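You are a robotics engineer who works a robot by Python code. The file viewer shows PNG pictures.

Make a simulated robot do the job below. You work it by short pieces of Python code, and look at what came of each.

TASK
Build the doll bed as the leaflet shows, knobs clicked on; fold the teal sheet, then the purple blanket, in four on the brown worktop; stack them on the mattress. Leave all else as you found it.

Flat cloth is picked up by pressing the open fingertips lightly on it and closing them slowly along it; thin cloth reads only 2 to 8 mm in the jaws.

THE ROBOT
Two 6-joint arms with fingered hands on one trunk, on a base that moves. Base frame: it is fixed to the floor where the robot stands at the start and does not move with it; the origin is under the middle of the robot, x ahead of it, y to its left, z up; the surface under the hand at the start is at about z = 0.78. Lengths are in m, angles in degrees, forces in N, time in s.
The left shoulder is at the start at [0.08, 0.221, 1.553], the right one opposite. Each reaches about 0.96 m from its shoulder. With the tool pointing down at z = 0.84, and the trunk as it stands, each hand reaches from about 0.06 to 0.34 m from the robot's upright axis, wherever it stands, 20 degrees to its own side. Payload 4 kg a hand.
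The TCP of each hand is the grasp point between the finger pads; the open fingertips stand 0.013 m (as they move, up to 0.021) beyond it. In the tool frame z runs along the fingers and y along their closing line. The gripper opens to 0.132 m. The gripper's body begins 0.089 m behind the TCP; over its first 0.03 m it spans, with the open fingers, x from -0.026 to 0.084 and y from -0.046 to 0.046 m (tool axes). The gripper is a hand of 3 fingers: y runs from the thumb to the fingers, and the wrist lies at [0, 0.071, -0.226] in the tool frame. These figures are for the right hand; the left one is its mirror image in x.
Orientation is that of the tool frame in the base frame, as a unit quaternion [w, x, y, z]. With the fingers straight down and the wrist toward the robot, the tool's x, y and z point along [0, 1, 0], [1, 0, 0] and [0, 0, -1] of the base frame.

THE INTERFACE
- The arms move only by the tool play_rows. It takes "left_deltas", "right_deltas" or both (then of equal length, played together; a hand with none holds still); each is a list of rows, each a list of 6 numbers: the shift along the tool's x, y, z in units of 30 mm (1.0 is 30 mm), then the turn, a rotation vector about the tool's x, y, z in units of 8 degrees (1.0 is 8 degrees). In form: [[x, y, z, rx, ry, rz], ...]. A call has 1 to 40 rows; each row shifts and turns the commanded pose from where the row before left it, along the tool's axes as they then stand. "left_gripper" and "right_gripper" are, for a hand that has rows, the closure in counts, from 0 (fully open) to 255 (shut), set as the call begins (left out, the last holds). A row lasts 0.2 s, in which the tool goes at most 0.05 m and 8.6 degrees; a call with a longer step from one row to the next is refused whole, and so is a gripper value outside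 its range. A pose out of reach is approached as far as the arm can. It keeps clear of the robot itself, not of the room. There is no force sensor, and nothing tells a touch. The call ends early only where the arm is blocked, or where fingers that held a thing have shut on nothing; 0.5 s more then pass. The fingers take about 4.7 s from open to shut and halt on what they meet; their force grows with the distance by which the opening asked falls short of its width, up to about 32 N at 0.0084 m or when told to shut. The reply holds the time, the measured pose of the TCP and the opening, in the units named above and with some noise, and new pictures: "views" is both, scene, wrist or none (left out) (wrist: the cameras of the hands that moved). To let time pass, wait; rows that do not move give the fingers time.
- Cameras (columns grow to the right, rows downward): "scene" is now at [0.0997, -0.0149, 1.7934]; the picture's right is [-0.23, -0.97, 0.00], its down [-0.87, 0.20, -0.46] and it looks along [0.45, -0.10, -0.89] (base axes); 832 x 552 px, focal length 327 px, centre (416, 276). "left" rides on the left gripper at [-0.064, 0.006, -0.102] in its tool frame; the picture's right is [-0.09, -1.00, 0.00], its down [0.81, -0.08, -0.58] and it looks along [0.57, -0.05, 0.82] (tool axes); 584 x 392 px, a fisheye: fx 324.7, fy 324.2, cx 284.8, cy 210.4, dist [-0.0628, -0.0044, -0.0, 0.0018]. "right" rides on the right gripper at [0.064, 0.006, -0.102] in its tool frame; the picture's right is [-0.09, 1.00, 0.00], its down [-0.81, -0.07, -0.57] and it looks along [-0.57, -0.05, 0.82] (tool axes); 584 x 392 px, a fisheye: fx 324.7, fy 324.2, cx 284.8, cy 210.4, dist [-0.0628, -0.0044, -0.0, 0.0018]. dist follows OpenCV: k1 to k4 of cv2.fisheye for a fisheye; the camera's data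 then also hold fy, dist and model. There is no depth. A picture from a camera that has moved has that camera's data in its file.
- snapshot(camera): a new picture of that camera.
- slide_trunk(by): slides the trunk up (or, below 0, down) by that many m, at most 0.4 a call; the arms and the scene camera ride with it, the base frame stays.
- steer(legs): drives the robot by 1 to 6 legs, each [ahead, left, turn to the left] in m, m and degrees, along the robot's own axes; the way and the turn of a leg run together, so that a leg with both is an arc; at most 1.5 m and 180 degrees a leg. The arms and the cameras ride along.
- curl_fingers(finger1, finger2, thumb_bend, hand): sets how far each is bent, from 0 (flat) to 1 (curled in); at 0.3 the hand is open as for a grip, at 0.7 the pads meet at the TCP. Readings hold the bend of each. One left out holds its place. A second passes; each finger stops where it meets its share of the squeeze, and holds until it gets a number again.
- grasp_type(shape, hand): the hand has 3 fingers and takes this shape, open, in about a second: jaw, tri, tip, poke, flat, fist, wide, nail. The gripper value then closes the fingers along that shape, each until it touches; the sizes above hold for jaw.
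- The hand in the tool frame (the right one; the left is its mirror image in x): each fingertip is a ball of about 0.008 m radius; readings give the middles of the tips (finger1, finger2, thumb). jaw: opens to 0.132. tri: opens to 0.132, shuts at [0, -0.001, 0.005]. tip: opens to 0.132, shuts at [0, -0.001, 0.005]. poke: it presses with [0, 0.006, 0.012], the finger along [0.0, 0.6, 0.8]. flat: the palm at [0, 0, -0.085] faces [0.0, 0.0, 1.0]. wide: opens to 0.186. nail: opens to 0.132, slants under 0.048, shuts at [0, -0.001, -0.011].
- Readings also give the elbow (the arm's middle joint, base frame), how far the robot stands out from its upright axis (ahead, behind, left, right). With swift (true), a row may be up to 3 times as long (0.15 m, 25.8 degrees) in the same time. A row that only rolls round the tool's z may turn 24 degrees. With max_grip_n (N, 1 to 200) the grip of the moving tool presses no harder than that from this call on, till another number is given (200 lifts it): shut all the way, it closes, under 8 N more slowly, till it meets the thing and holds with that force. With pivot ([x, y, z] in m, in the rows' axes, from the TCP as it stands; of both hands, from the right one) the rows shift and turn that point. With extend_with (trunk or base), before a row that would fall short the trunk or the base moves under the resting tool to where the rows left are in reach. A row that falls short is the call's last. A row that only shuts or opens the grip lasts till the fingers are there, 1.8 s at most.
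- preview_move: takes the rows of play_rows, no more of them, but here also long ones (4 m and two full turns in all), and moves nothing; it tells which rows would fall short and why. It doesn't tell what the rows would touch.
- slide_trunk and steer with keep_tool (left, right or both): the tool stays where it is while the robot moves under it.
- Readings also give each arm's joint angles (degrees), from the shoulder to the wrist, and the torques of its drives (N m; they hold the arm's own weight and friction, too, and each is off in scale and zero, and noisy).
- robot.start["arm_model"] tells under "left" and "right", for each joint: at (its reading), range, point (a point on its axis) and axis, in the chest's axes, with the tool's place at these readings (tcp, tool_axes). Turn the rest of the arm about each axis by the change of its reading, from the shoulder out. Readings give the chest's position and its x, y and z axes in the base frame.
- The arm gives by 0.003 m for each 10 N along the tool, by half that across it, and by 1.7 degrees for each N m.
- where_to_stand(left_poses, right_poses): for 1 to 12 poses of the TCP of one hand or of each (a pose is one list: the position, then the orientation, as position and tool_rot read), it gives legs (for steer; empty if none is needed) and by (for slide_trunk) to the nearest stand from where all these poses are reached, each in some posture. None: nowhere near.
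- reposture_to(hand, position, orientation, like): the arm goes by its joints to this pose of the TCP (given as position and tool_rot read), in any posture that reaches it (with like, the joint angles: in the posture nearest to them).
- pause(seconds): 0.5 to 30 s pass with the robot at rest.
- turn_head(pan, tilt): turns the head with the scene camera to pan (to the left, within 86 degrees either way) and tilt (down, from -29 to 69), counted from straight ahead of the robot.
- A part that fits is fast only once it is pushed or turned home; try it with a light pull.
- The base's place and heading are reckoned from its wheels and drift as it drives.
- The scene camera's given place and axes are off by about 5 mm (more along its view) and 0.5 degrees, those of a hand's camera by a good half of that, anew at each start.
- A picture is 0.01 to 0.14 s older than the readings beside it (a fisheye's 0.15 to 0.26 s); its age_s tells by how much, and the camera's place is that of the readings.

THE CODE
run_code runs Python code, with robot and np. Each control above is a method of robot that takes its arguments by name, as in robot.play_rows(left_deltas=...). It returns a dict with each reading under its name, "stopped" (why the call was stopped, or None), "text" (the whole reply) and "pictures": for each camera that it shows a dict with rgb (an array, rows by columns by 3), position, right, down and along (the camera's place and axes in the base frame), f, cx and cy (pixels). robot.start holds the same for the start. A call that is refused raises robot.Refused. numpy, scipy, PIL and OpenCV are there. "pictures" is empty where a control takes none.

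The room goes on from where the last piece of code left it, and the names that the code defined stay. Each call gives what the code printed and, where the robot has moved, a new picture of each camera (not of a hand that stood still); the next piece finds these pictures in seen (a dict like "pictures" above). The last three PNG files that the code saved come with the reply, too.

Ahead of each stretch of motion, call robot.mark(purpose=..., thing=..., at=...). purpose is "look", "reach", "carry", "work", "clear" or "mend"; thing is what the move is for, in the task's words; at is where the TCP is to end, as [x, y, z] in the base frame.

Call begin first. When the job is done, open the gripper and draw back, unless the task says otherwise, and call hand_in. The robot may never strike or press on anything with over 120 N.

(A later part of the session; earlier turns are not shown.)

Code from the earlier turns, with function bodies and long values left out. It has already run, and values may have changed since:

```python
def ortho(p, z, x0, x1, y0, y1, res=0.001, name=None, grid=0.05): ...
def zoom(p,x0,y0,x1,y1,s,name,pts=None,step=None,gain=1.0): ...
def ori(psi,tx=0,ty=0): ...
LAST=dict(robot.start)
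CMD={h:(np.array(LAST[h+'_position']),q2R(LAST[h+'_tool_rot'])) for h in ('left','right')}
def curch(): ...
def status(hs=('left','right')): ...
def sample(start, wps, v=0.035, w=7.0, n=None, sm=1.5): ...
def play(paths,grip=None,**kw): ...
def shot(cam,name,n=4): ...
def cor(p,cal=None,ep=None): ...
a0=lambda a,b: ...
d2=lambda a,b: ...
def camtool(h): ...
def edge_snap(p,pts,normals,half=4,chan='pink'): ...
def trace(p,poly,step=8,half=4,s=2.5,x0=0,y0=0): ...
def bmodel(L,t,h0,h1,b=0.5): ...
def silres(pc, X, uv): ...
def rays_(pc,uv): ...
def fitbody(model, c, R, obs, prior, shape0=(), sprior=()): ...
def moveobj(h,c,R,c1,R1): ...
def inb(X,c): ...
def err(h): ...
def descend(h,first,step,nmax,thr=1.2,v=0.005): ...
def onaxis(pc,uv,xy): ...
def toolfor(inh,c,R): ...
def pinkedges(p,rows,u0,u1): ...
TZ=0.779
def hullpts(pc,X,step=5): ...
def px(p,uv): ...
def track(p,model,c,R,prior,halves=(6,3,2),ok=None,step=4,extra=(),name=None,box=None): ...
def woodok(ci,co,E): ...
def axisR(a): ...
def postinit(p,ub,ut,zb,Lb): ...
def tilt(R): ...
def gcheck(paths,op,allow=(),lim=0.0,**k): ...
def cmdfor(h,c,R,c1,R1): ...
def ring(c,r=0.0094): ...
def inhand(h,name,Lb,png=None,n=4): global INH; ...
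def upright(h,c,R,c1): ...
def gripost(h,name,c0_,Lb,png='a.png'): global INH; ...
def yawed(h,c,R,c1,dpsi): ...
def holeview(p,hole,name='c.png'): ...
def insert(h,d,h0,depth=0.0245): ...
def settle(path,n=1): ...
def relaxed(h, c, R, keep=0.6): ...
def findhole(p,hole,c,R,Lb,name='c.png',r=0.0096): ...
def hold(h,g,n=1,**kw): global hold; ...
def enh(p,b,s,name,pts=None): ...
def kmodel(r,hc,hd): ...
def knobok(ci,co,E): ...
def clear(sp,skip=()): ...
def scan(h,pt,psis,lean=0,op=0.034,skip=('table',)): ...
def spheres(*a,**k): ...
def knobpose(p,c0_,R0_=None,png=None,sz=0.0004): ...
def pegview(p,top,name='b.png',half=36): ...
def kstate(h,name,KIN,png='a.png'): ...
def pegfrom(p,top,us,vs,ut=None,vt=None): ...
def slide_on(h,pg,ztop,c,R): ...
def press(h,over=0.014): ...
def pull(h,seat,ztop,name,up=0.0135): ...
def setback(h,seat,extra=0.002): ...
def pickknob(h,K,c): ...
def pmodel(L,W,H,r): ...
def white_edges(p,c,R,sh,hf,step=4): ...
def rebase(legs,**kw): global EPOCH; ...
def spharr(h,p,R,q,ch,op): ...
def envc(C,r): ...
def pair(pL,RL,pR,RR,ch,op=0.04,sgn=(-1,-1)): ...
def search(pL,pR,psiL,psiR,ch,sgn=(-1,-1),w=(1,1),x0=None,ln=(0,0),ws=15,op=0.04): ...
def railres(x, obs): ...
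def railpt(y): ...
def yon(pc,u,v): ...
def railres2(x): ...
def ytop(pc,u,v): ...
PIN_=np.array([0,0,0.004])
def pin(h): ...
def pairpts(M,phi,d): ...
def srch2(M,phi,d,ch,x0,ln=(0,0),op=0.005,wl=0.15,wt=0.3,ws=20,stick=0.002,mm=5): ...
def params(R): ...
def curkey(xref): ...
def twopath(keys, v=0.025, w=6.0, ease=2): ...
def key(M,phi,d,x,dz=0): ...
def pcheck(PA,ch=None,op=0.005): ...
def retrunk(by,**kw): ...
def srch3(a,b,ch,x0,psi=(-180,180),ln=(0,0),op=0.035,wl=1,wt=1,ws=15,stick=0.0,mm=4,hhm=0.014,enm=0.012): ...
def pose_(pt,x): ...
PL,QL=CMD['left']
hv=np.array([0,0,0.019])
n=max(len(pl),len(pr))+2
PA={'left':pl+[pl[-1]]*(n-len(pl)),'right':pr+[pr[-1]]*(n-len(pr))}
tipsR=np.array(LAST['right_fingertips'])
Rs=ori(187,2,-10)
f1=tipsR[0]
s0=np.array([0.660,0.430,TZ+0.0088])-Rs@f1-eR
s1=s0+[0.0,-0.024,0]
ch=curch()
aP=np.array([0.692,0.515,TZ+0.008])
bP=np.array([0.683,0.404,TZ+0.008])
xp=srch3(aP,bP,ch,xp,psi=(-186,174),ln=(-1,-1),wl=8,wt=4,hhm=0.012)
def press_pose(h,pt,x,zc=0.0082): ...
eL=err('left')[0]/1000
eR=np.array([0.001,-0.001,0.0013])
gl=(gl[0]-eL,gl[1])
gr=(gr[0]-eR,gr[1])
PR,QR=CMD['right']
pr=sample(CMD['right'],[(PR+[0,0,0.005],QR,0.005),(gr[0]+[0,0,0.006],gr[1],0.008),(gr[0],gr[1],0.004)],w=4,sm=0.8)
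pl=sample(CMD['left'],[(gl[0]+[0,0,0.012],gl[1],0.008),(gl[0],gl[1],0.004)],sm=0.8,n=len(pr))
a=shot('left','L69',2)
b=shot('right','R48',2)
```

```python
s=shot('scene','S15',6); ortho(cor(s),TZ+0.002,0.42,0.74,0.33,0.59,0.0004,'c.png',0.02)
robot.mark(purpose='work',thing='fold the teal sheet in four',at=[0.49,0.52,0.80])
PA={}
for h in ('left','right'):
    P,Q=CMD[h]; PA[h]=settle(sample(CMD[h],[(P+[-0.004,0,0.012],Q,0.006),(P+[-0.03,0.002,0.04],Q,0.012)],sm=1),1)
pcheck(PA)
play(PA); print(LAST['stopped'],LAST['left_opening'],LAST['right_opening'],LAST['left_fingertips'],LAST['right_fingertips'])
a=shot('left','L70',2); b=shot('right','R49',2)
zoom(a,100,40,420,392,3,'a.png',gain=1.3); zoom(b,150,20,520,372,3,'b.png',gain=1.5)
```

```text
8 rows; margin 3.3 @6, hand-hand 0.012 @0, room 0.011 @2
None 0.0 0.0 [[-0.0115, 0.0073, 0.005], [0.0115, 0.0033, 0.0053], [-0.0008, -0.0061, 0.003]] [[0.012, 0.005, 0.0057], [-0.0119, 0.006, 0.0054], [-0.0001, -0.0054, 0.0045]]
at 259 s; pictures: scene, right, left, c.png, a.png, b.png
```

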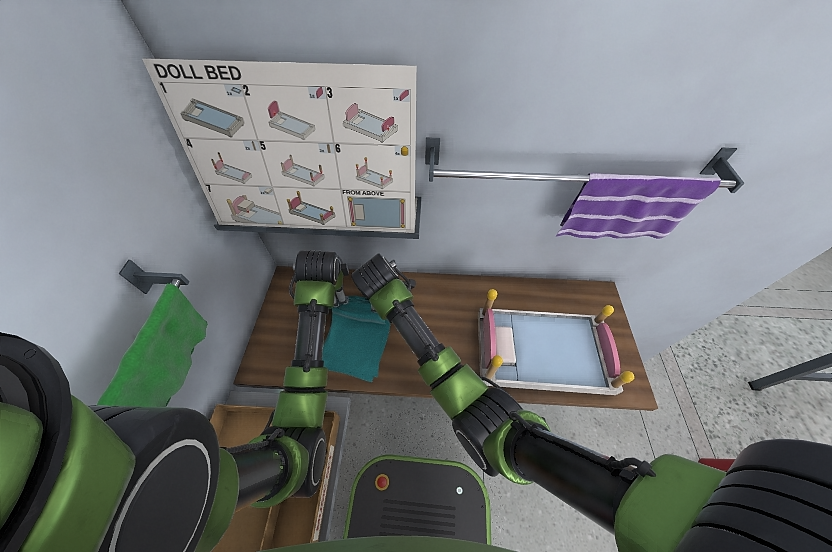

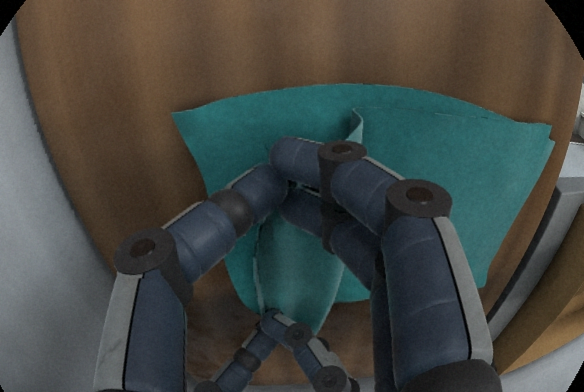

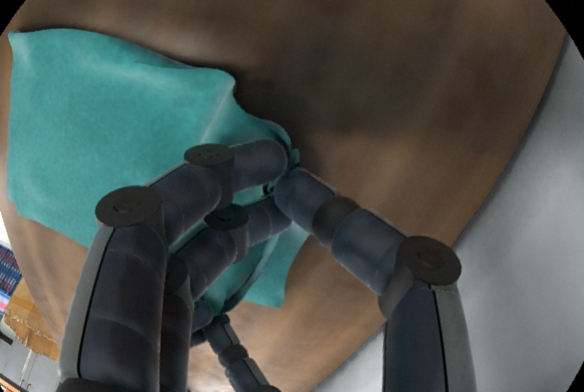

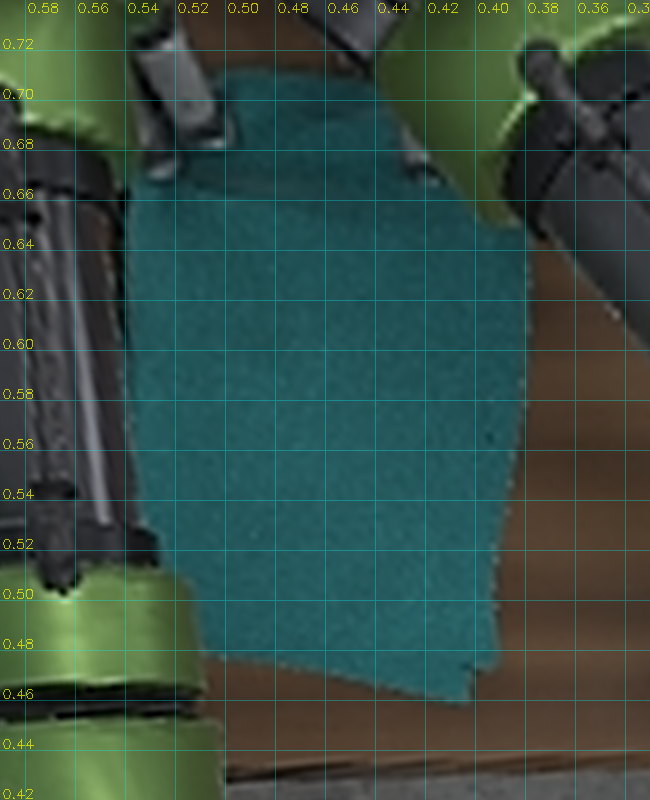

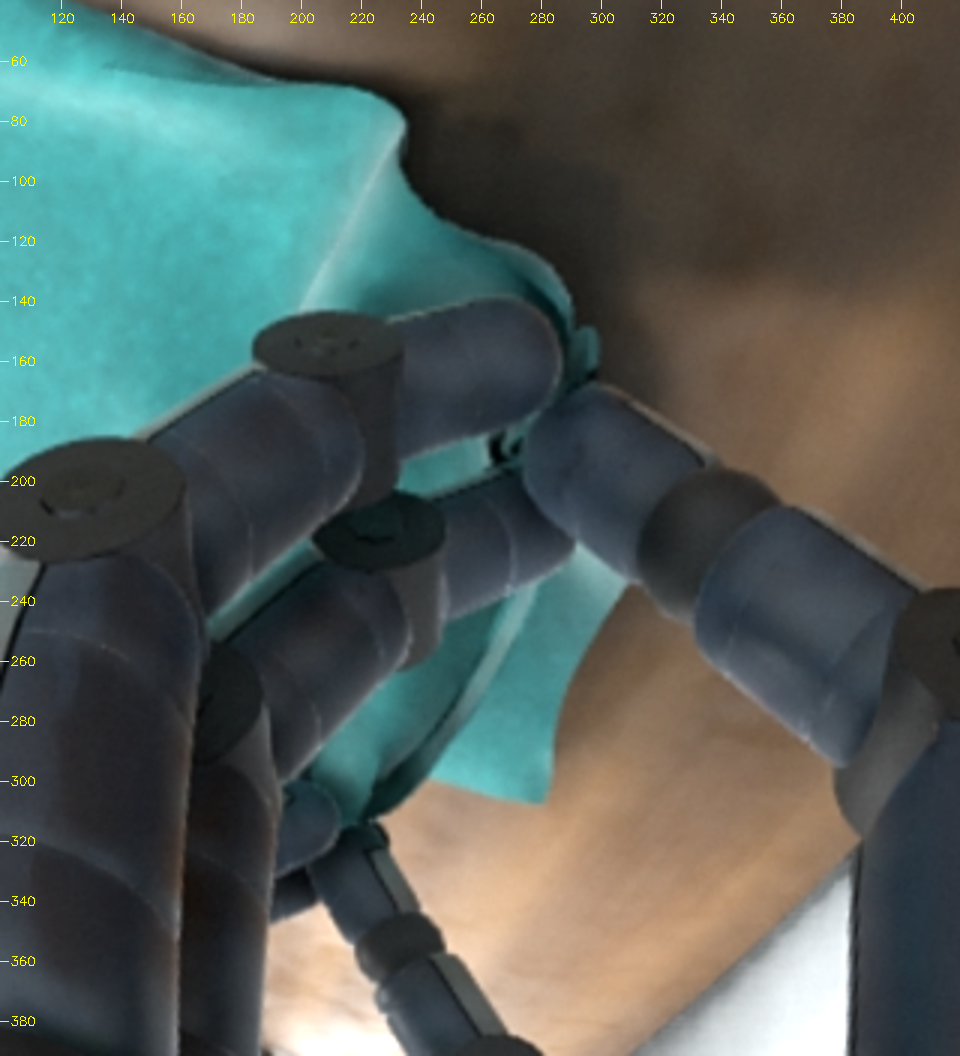

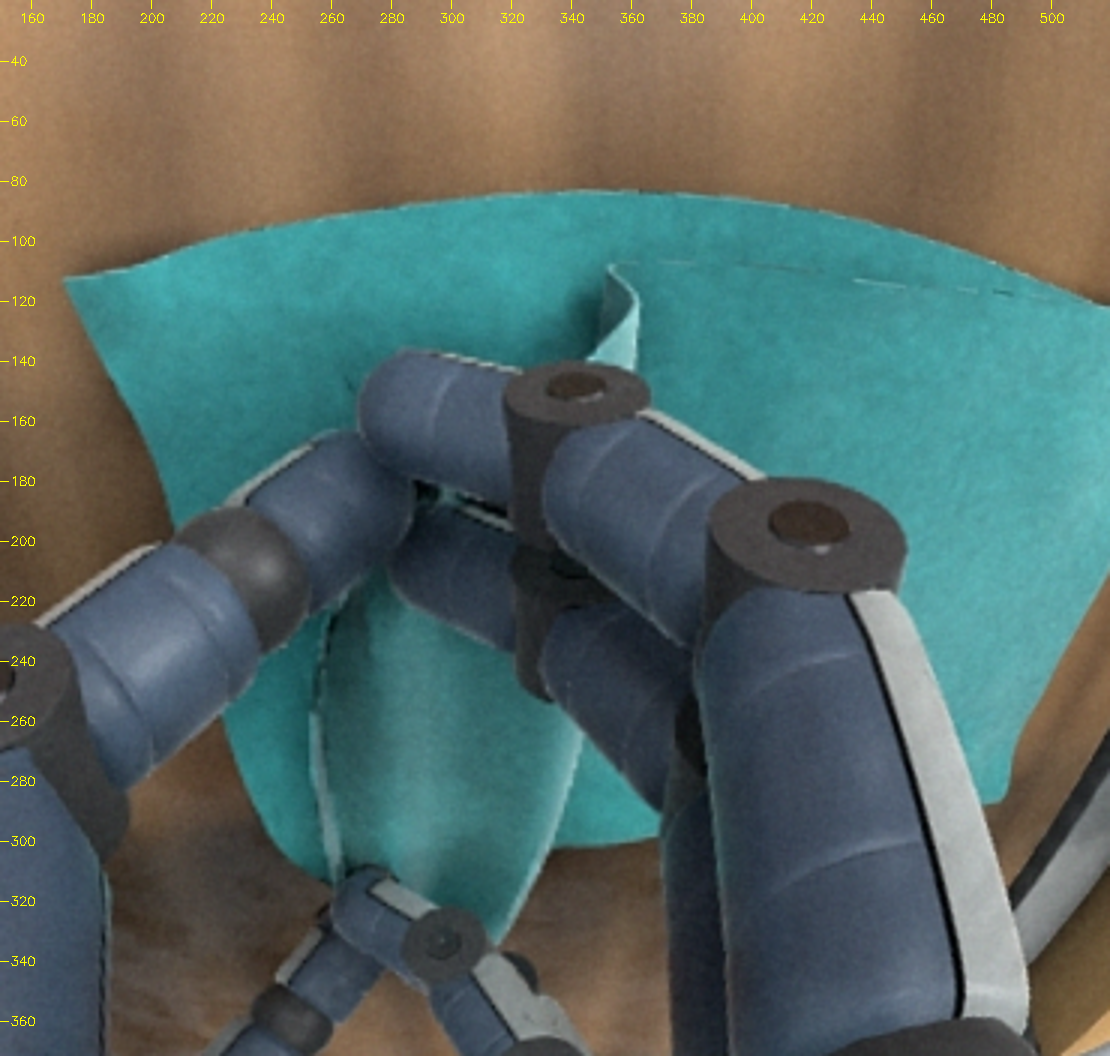

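```python
ortho(cor(b),TZ+0.001,0.44,0.75,0.33,0.59,0.0003,'b.png',0.01); ortho(cor(a),TZ+0.001,0.44,0.75,0.33,0.59,0.0003,'a.png',0.01)
print(pin('left'),pin('right'))
```

```text
[0.6624 0.5167 0.8282] [0.6528 0.405  0.8266]
at 259 s; pictures: b.png, a.png
```

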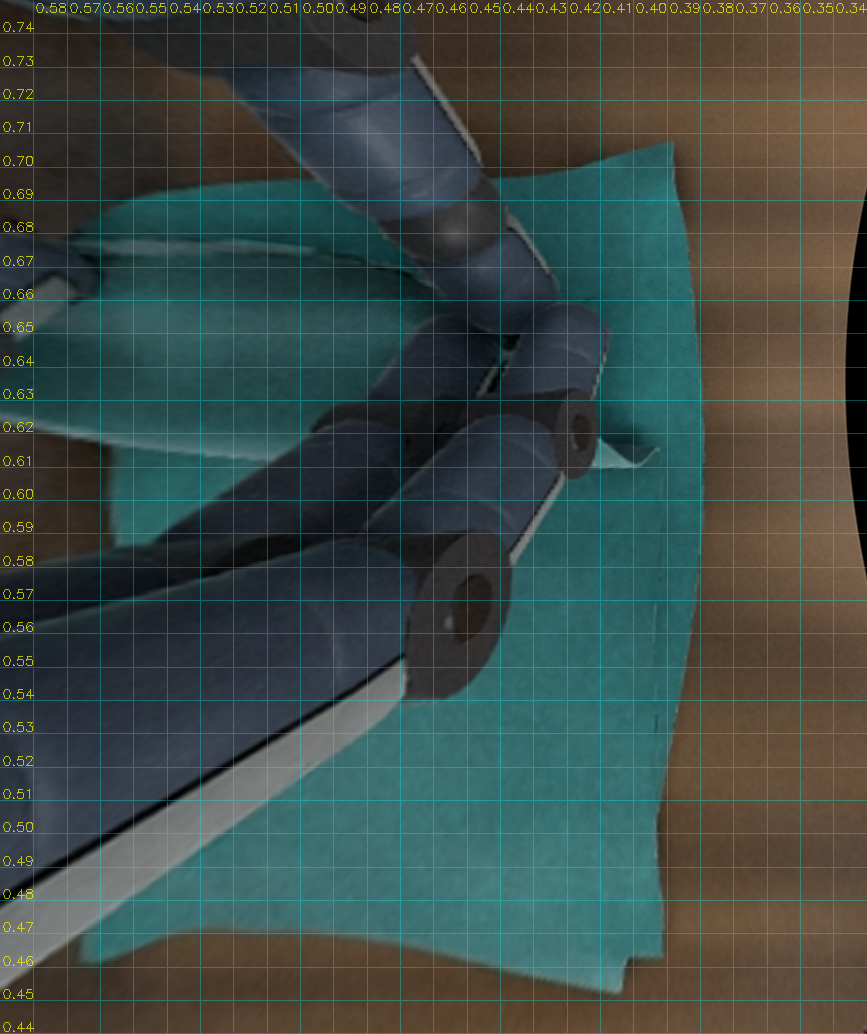

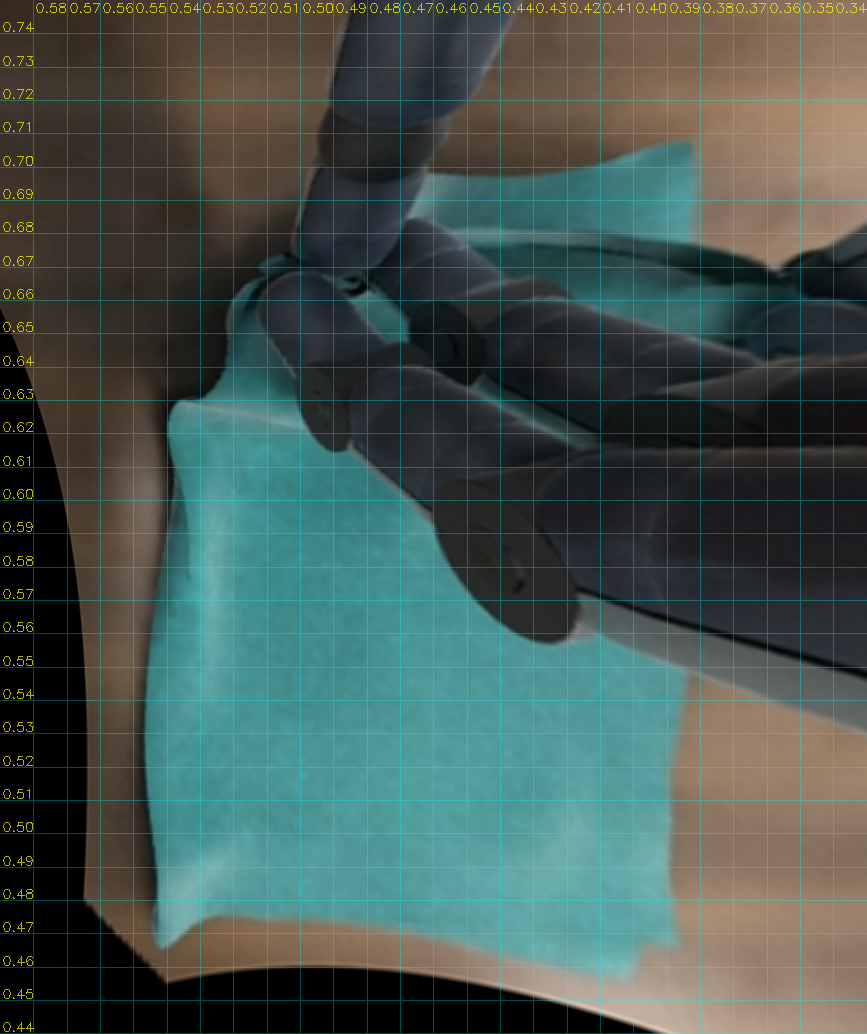

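```python
robot.mark(purpose='mend',thing='lay the teal corners back to pinch both layers',at=[0.692,0.515,0.80])
PL,QL=CMD['left']; PR,QR=CMD['right']
tl=gl[0]+[0.001,0,0.008]; tr=gr[0]+[-0.004,0,0.020]
PA={'left':sample(CMD['left'],[(tl,QL,0.012)],sm=1,n=5),'right':sample(CMD['right'],[(tr,QR,0.012)],sm=1,n=5)}
pcheck(PA); play(PA)
play({'left':[(tl,QL),(tl,QL),(tl+[0,0,0.003],QL),(tl+[0,0,0.008],QL),(tl+[0,0,0.01],QL),(tl+[0,0,0.01],QL)]},grip={'left':150}); print(LAST['left_opening'])
a=shot('left','L71',2); b=shot('right','R50',2)
ortho(cor(b),TZ+0.001,0.54,0.75,0.33,0.59,0.00025,'b.png',0.01); ortho(cor(a),TZ+0.001,0.54,0.75,0.33,0.59,0.00025,'a.png',0.01)
print(pin('right'))
```

```text
5 rows; margin 3.4 @0, hand-hand 0.012 @0, room 0.009 @4
0.0544
[0.6789 0.4031 0.8067]
at 263 s; pictures: scene, right, left, b.png, a.png
```

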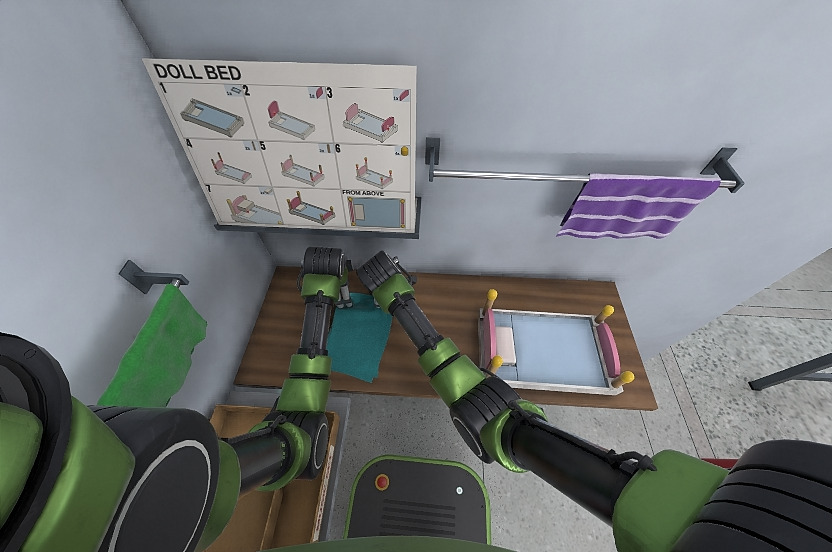

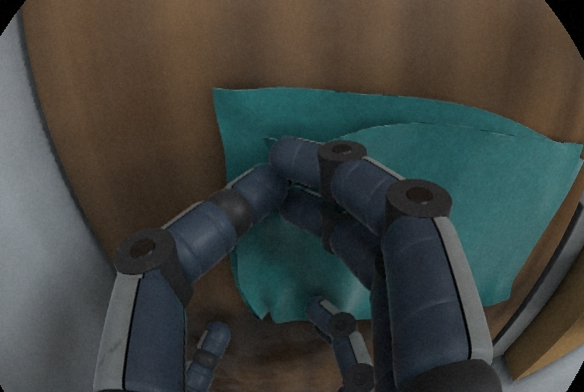

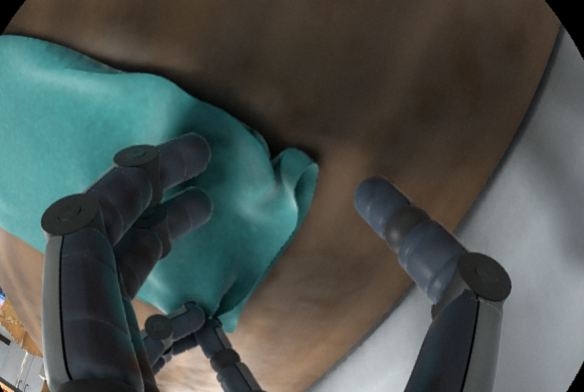

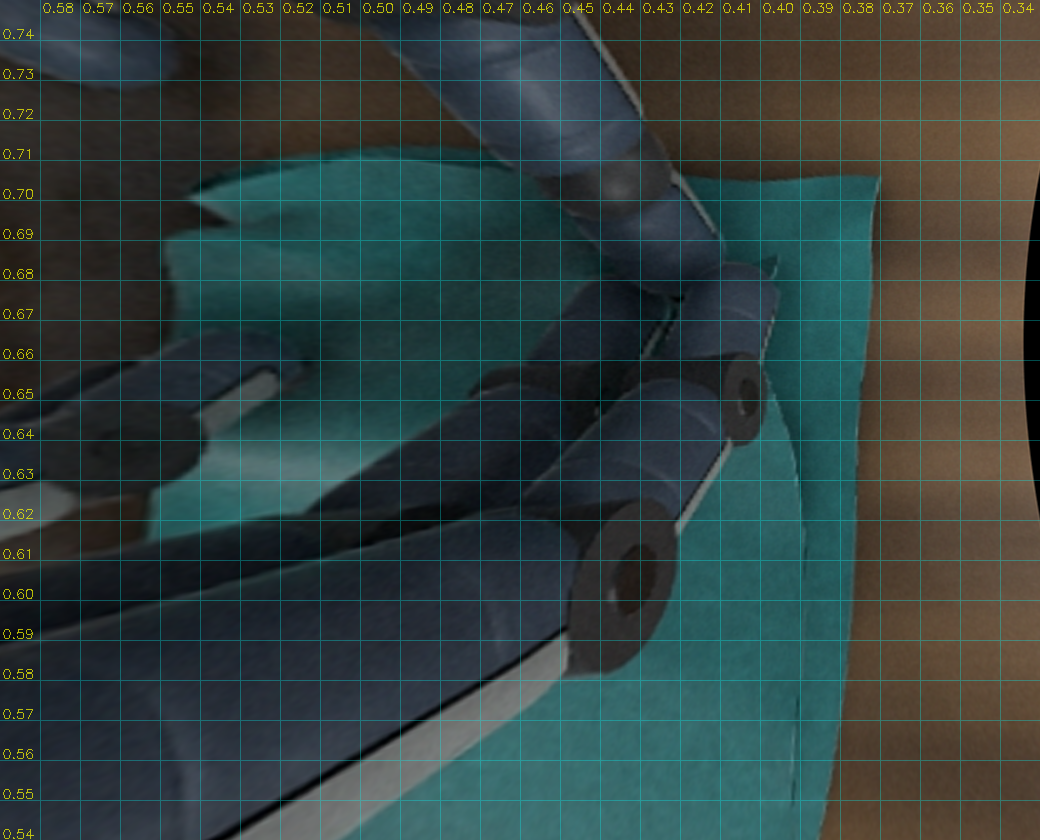

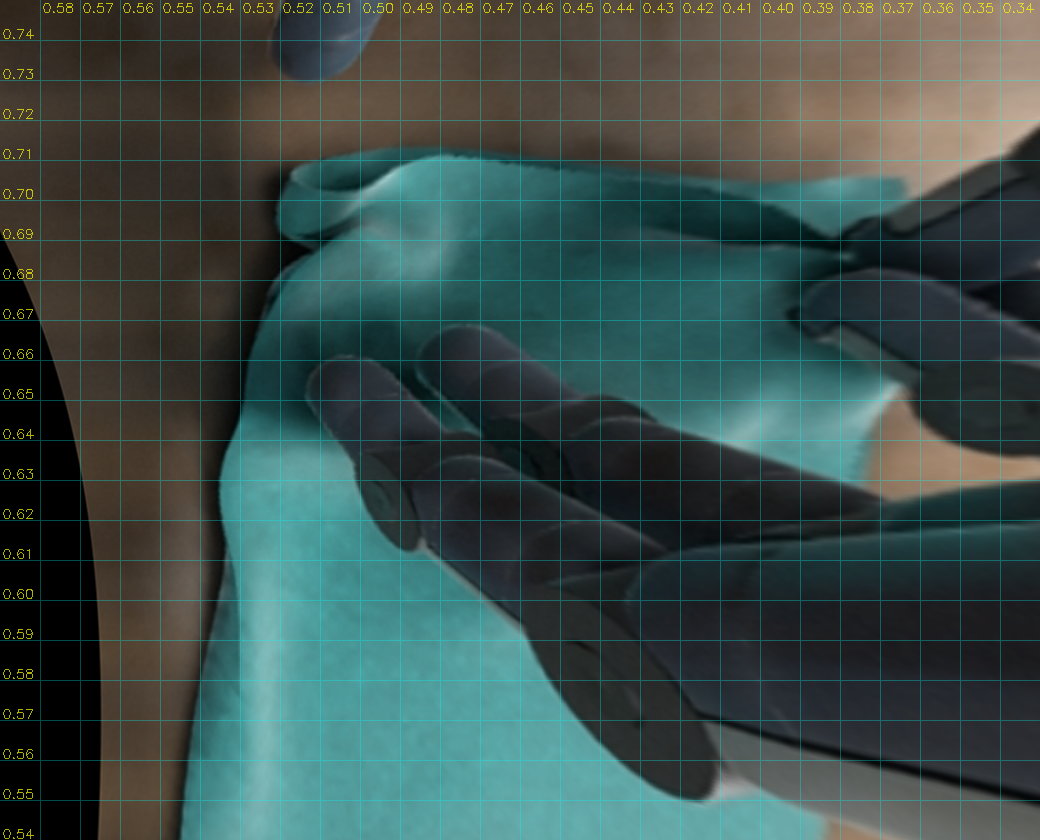

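```python
PR,QR=CMD['right']; d=np.array([0.690,0.383,0.7915])-pin('right')
pr=settle(sample(CMD['right'],[(PR+d*[0.6,1.1,0.3],QR,0.006),(PR+d,QR,0.005)],sm=1),1)
pcheck({'left':[CMD['left']]*len(pr),'right':pr},op=0.054); play({'right':pr})
b=shot('right','R51',2); ortho(cor(b),TZ+0.001,0.54,0.75,0.33,0.59,0.00025,'c.png',0.01)
P,Q=CMD['right']
play({'right':[(P,Q),(P,Q),(P+[0,0,0.003],Q),(P+[0,0,0.009],Q),(P+[0,0,0.014],Q),(P+[0,0,0.014],Q)]},grip={'right':150}); print(LAST['right_opening'])
a=shot('left','L72',2); b=shot('right','R52',2)
ortho(cor(b),TZ+0.001,0.44,0.75,0.33,0.59,0.0003,'b.png',0.01); ortho(cor(a),TZ+0.001,0.54,0.75,0.33,0.59,0.00025,'a.png',0.01)
```

```text
9 rows; margin 4.3 @0, hand-hand 0.014 @0, room 0.003 @0
0.0552
at 266 s; pictures: scene, right, c.png, b.png, a.png
```

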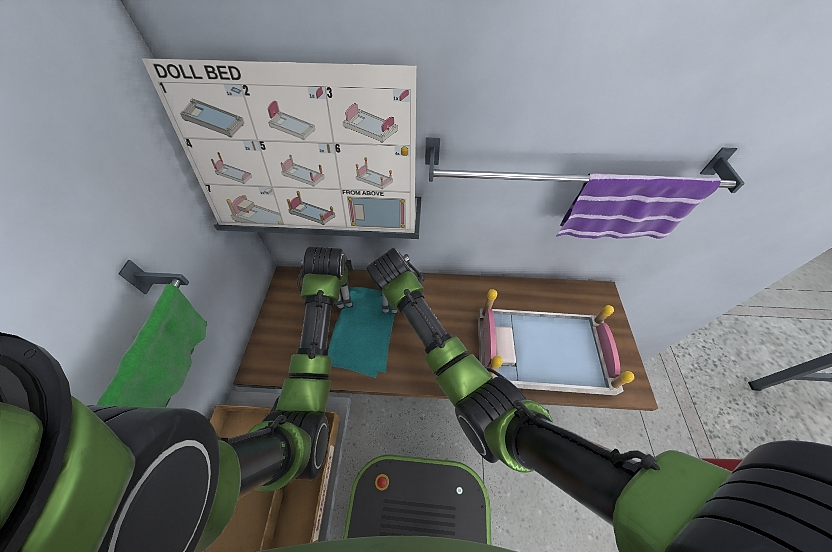

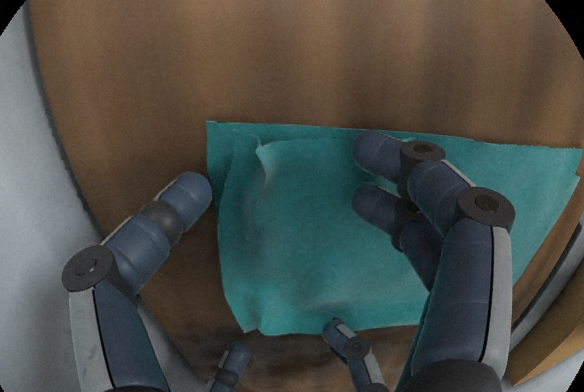

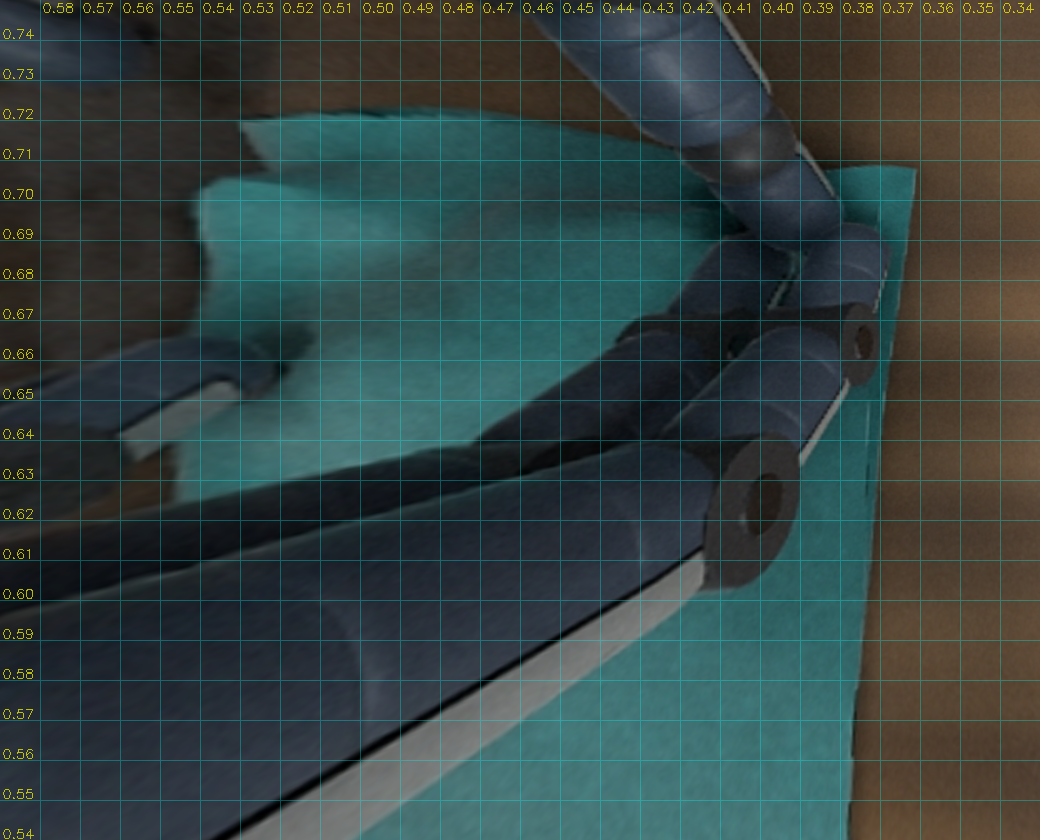

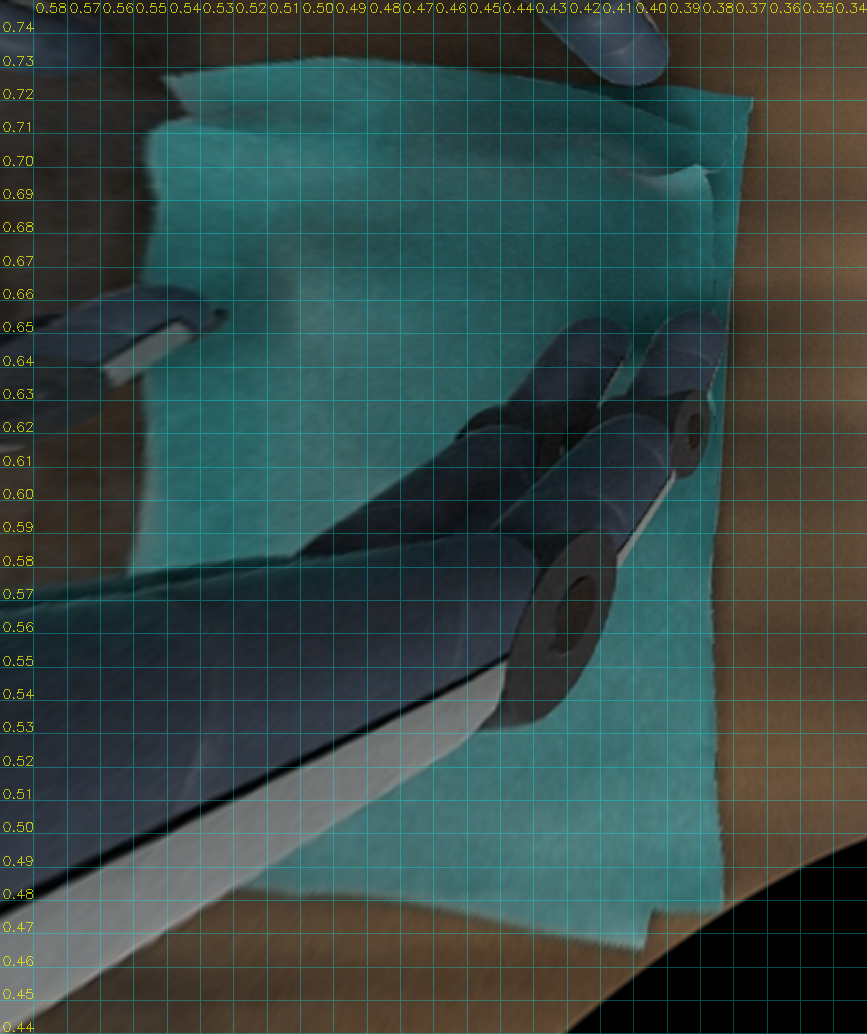

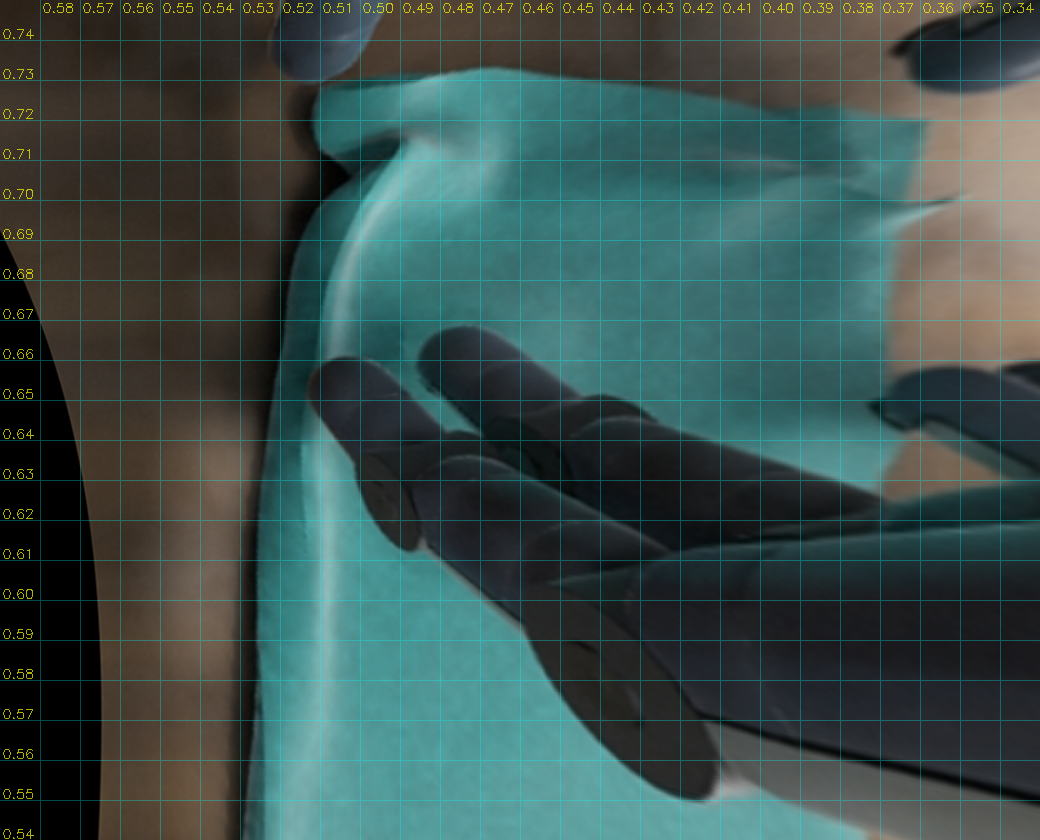

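```python
ch=curch()
aP=np.array([0.692,0.496,TZ+0.008]); bP=np.array([0.683,0.386,TZ+0.008])
xp=srch3(aP,bP,ch,xp,psi=(-186,174),ln=(0,0),wl=8,wt=4,hhm=0.012,op=0.05)
eL=err('left')[0]/1000; eR=err('right')[0]/1000; print(eL,eR)
gl=press_pose('left',aP,xp[:3],0.0087); gr=press_pose('right',bP,xp[3:],0.0092); gl=(gl[0]-eL,gl[1]); gr=(gr[0]-eR,gr[1])
pr=sample(CMD['right'],[(gr[0]+[0,0,0.012],gr[1],0.008),(gr[0],gr[1],0.004)],w=4,sm=0.8)
pl=sample(CMD['left'],[(gl[0]+[0,0,0.015],gl[1],0.008),(gl[0],gl[1],0.004)],sm=0.8,n=len(pr))
pcheck({'left':pl,'right':pr},op=0.05)
robot.mark(purpose='reach',thing='far corners of the teal sheet',at=[float(x) for x in gl[0]])
play({'left':pl,'right':pr},grip={'left':157,'right':157}); print(err('left'),err('right'),LAST['left_fingertips'],LAST['right_fingertips'])
a=shot('left','L73',1); b=shot('right','R53',1); zoom(b,150,20,420,280,3,'c.png',gain=1.5)
hold(['left','right'],255,4,max_grip_n=6); print(LAST['time'],LAST['stopped'],LAST['left_opening'],LAST['right_opening'],LAST['left_fingertips'],LAST['right_fingertips'],err('left'),err('right'))
a=shot('left','L74',2); b=shot('right','R54',2)
zoom(a,150,40,420,300,4,'a.png',gain=1.3); zoom(b,150,20,420,280,4,'b.png',gain=1.5)
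```

```text
[0.692 0.496 0.787] [0.683 0.386 0.787] (2.7, 0.0, [-167.6, -0.1, 2.6, 183.6, 0.1, -3.5], 5, 0.012, 0.02)
[ 0.0007 -0.0007 -0.0032] [ 0.0004 -0.0022 -0.0004]
left tip heights mm [7.8 8.8 9.1]
right tip heights mm [8.7 9.8 9.2]
5 rows; margin 4.3 @0, hand-hand 0.010 @4, room 0.005 @0
(array([ 0.7, -0.5, -1.5]), array([0.74, 0.5 , 0.05])) (array([ 0.7, -2.1,  1.7]), array([ 0.32,  0.27, -0.51])) [[-0.0121, 0.0332, 0.0055], [0.0122, 0.034, 0.0047], [0.0006, -0.0354, 0.0044]] [[0.0124, 0.0332, 0.0049], [-0.0118, 0.0332, 0.0053], [-0.0001, -0.0347, 0.0042]]
271.7 None 0.0 0.0 [[-0.0129, 0.0113, 0.0046], [0.0119, 0.0091, 0.006], [-0.0006, -0.0061, 0.0035]] [[0.0123, 0.0052, 0.0052], [-0.012, 0.0051, 0.0054], [0.0, -0.0071, 0.0045]] (array([ 1.3, -0.7, -0.8]), array([0.66, 0.26, 0.07])) (array([ 1.2, -2.3,  2.3]), array([ 0.41,  0.12, -0.51]))
at 272 s; pictures: scene, right, left, c.png, a.png, b.png
```

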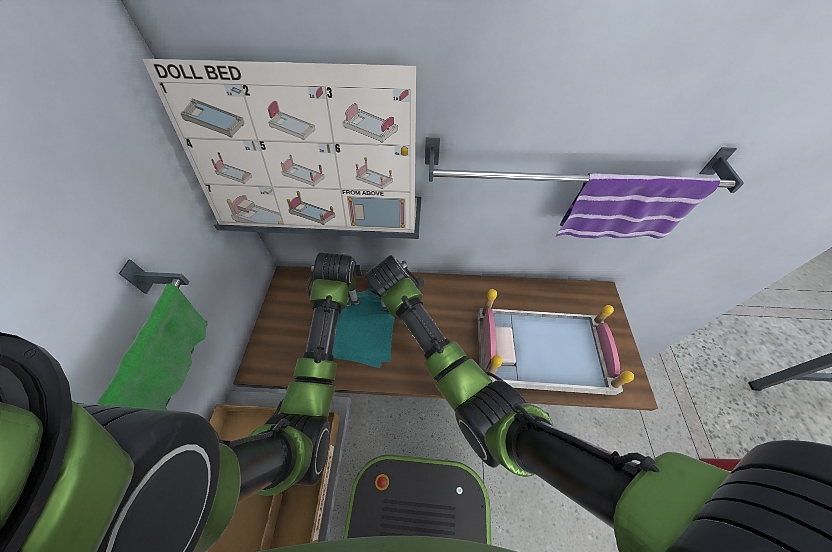

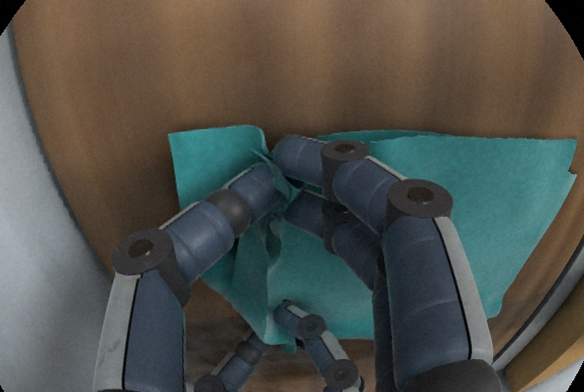

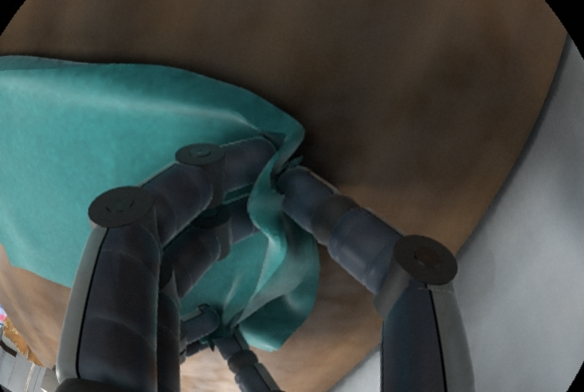

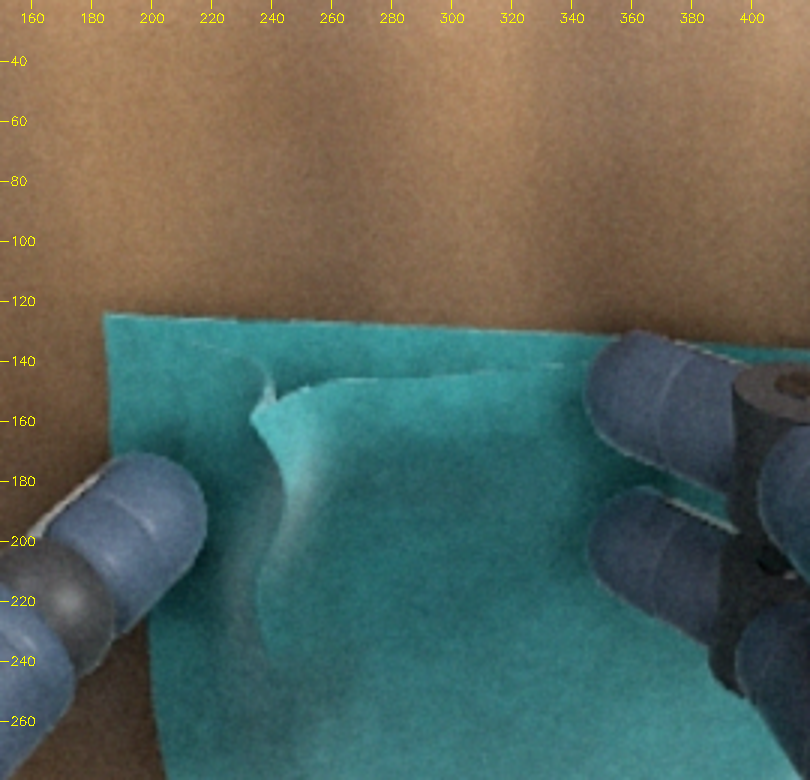

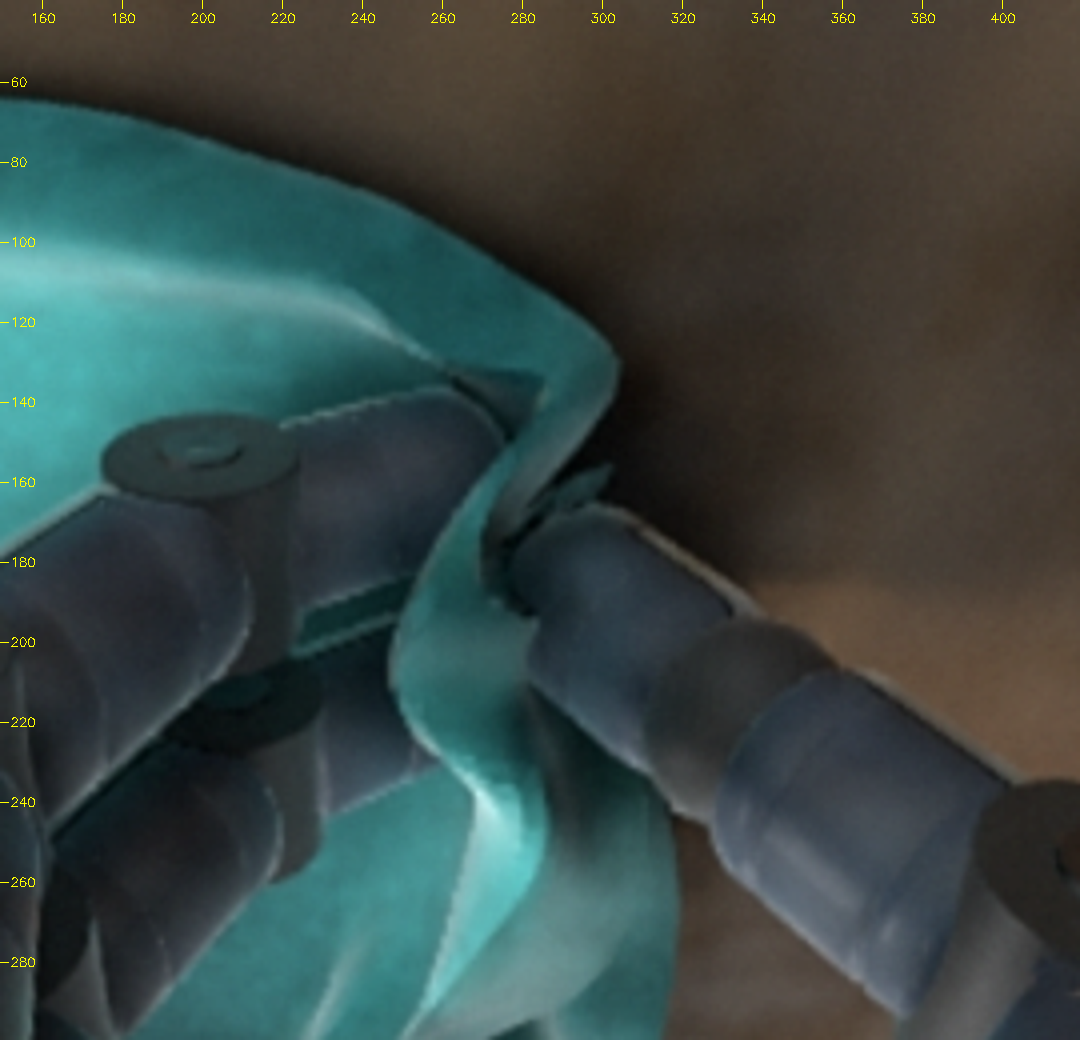

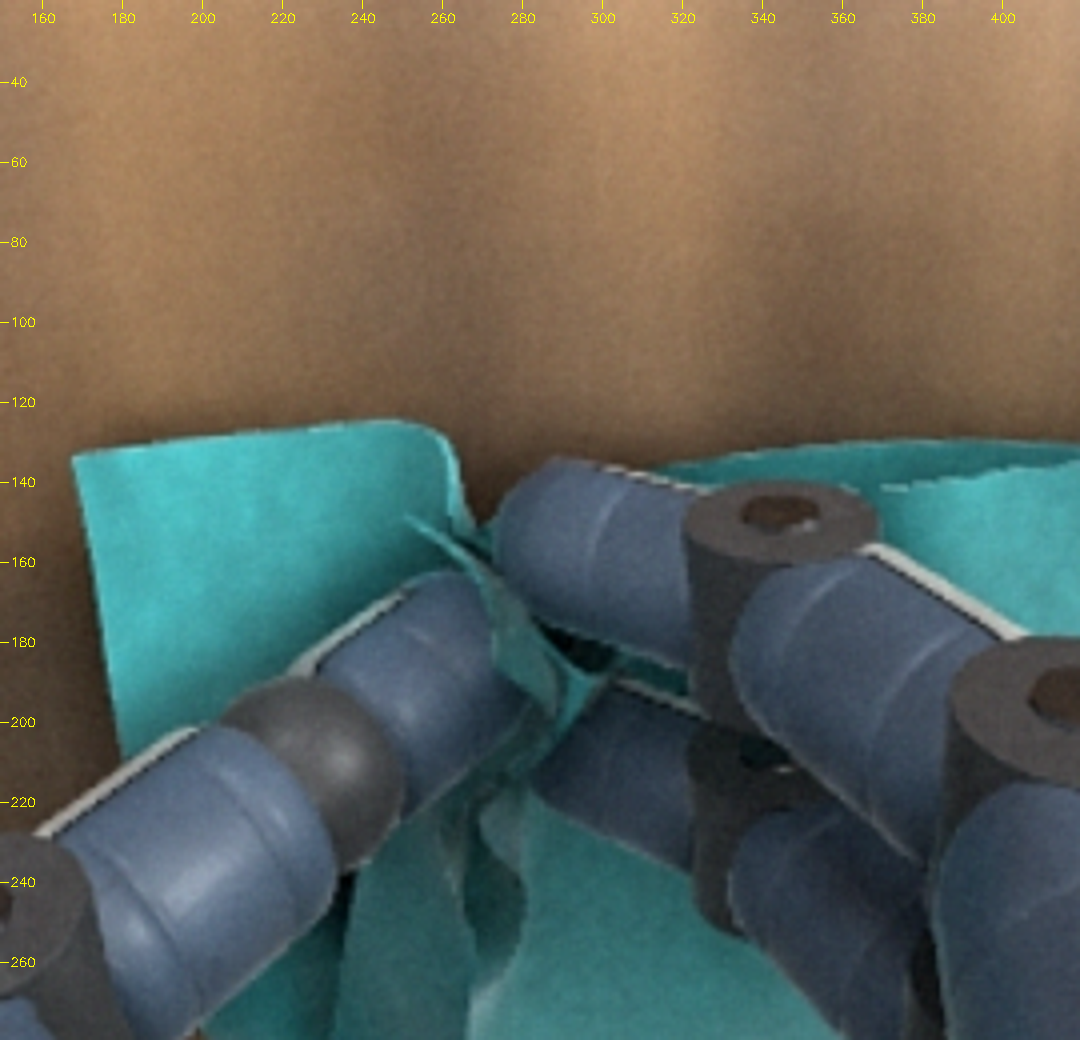

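```python
s=shot('scene','S16',6); ortho(cor(s),TZ+0.002,0.42,0.74,0.33,0.59,0.0004,'c.png',0.02)
robot.mark(purpose='work',thing='fold the teal sheet in four',at=[0.53,0.51,0.80])
PA={}
for h in ('left','right'):
    P,Q=CMD[h]; PA[h]=settle(sample(CMD[h],[(P+[-0.003,0,0.010],Q,0.006),(P+[-0.018,0.002,0.028],Q,0.012)],sm=1),1)
pcheck(PA)
play(PA); print(LAST['stopped'],LAST['left_opening'],LAST['right_opening'],LAST['left_fingertips'],LAST['right_fingertips'])
a=shot('left','L75',2); b=shot('right','R55',2)
zoom(a,100,40,420,392,3,'a.png',gain=1.3); zoom(b,100,20,470,372,3,'b.png',gain=1.5)
```

```text
6 rows; margin 3.7 @4, hand-hand 0.010 @0, room 0.015 @1
None 0.0 0.0 [[-0.0119, 0.0105, 0.0042], [0.0119, 0.0091, 0.006], [0.0, -0.0044, 0.0043]] [[0.0123, 0.0052, 0.0052], [-0.012, 0.0051, 0.0054], [0.0, -0.0071, 0.0045]]
at 273 s; pictures: scene, right, left, c.png, a.png, b.png
```

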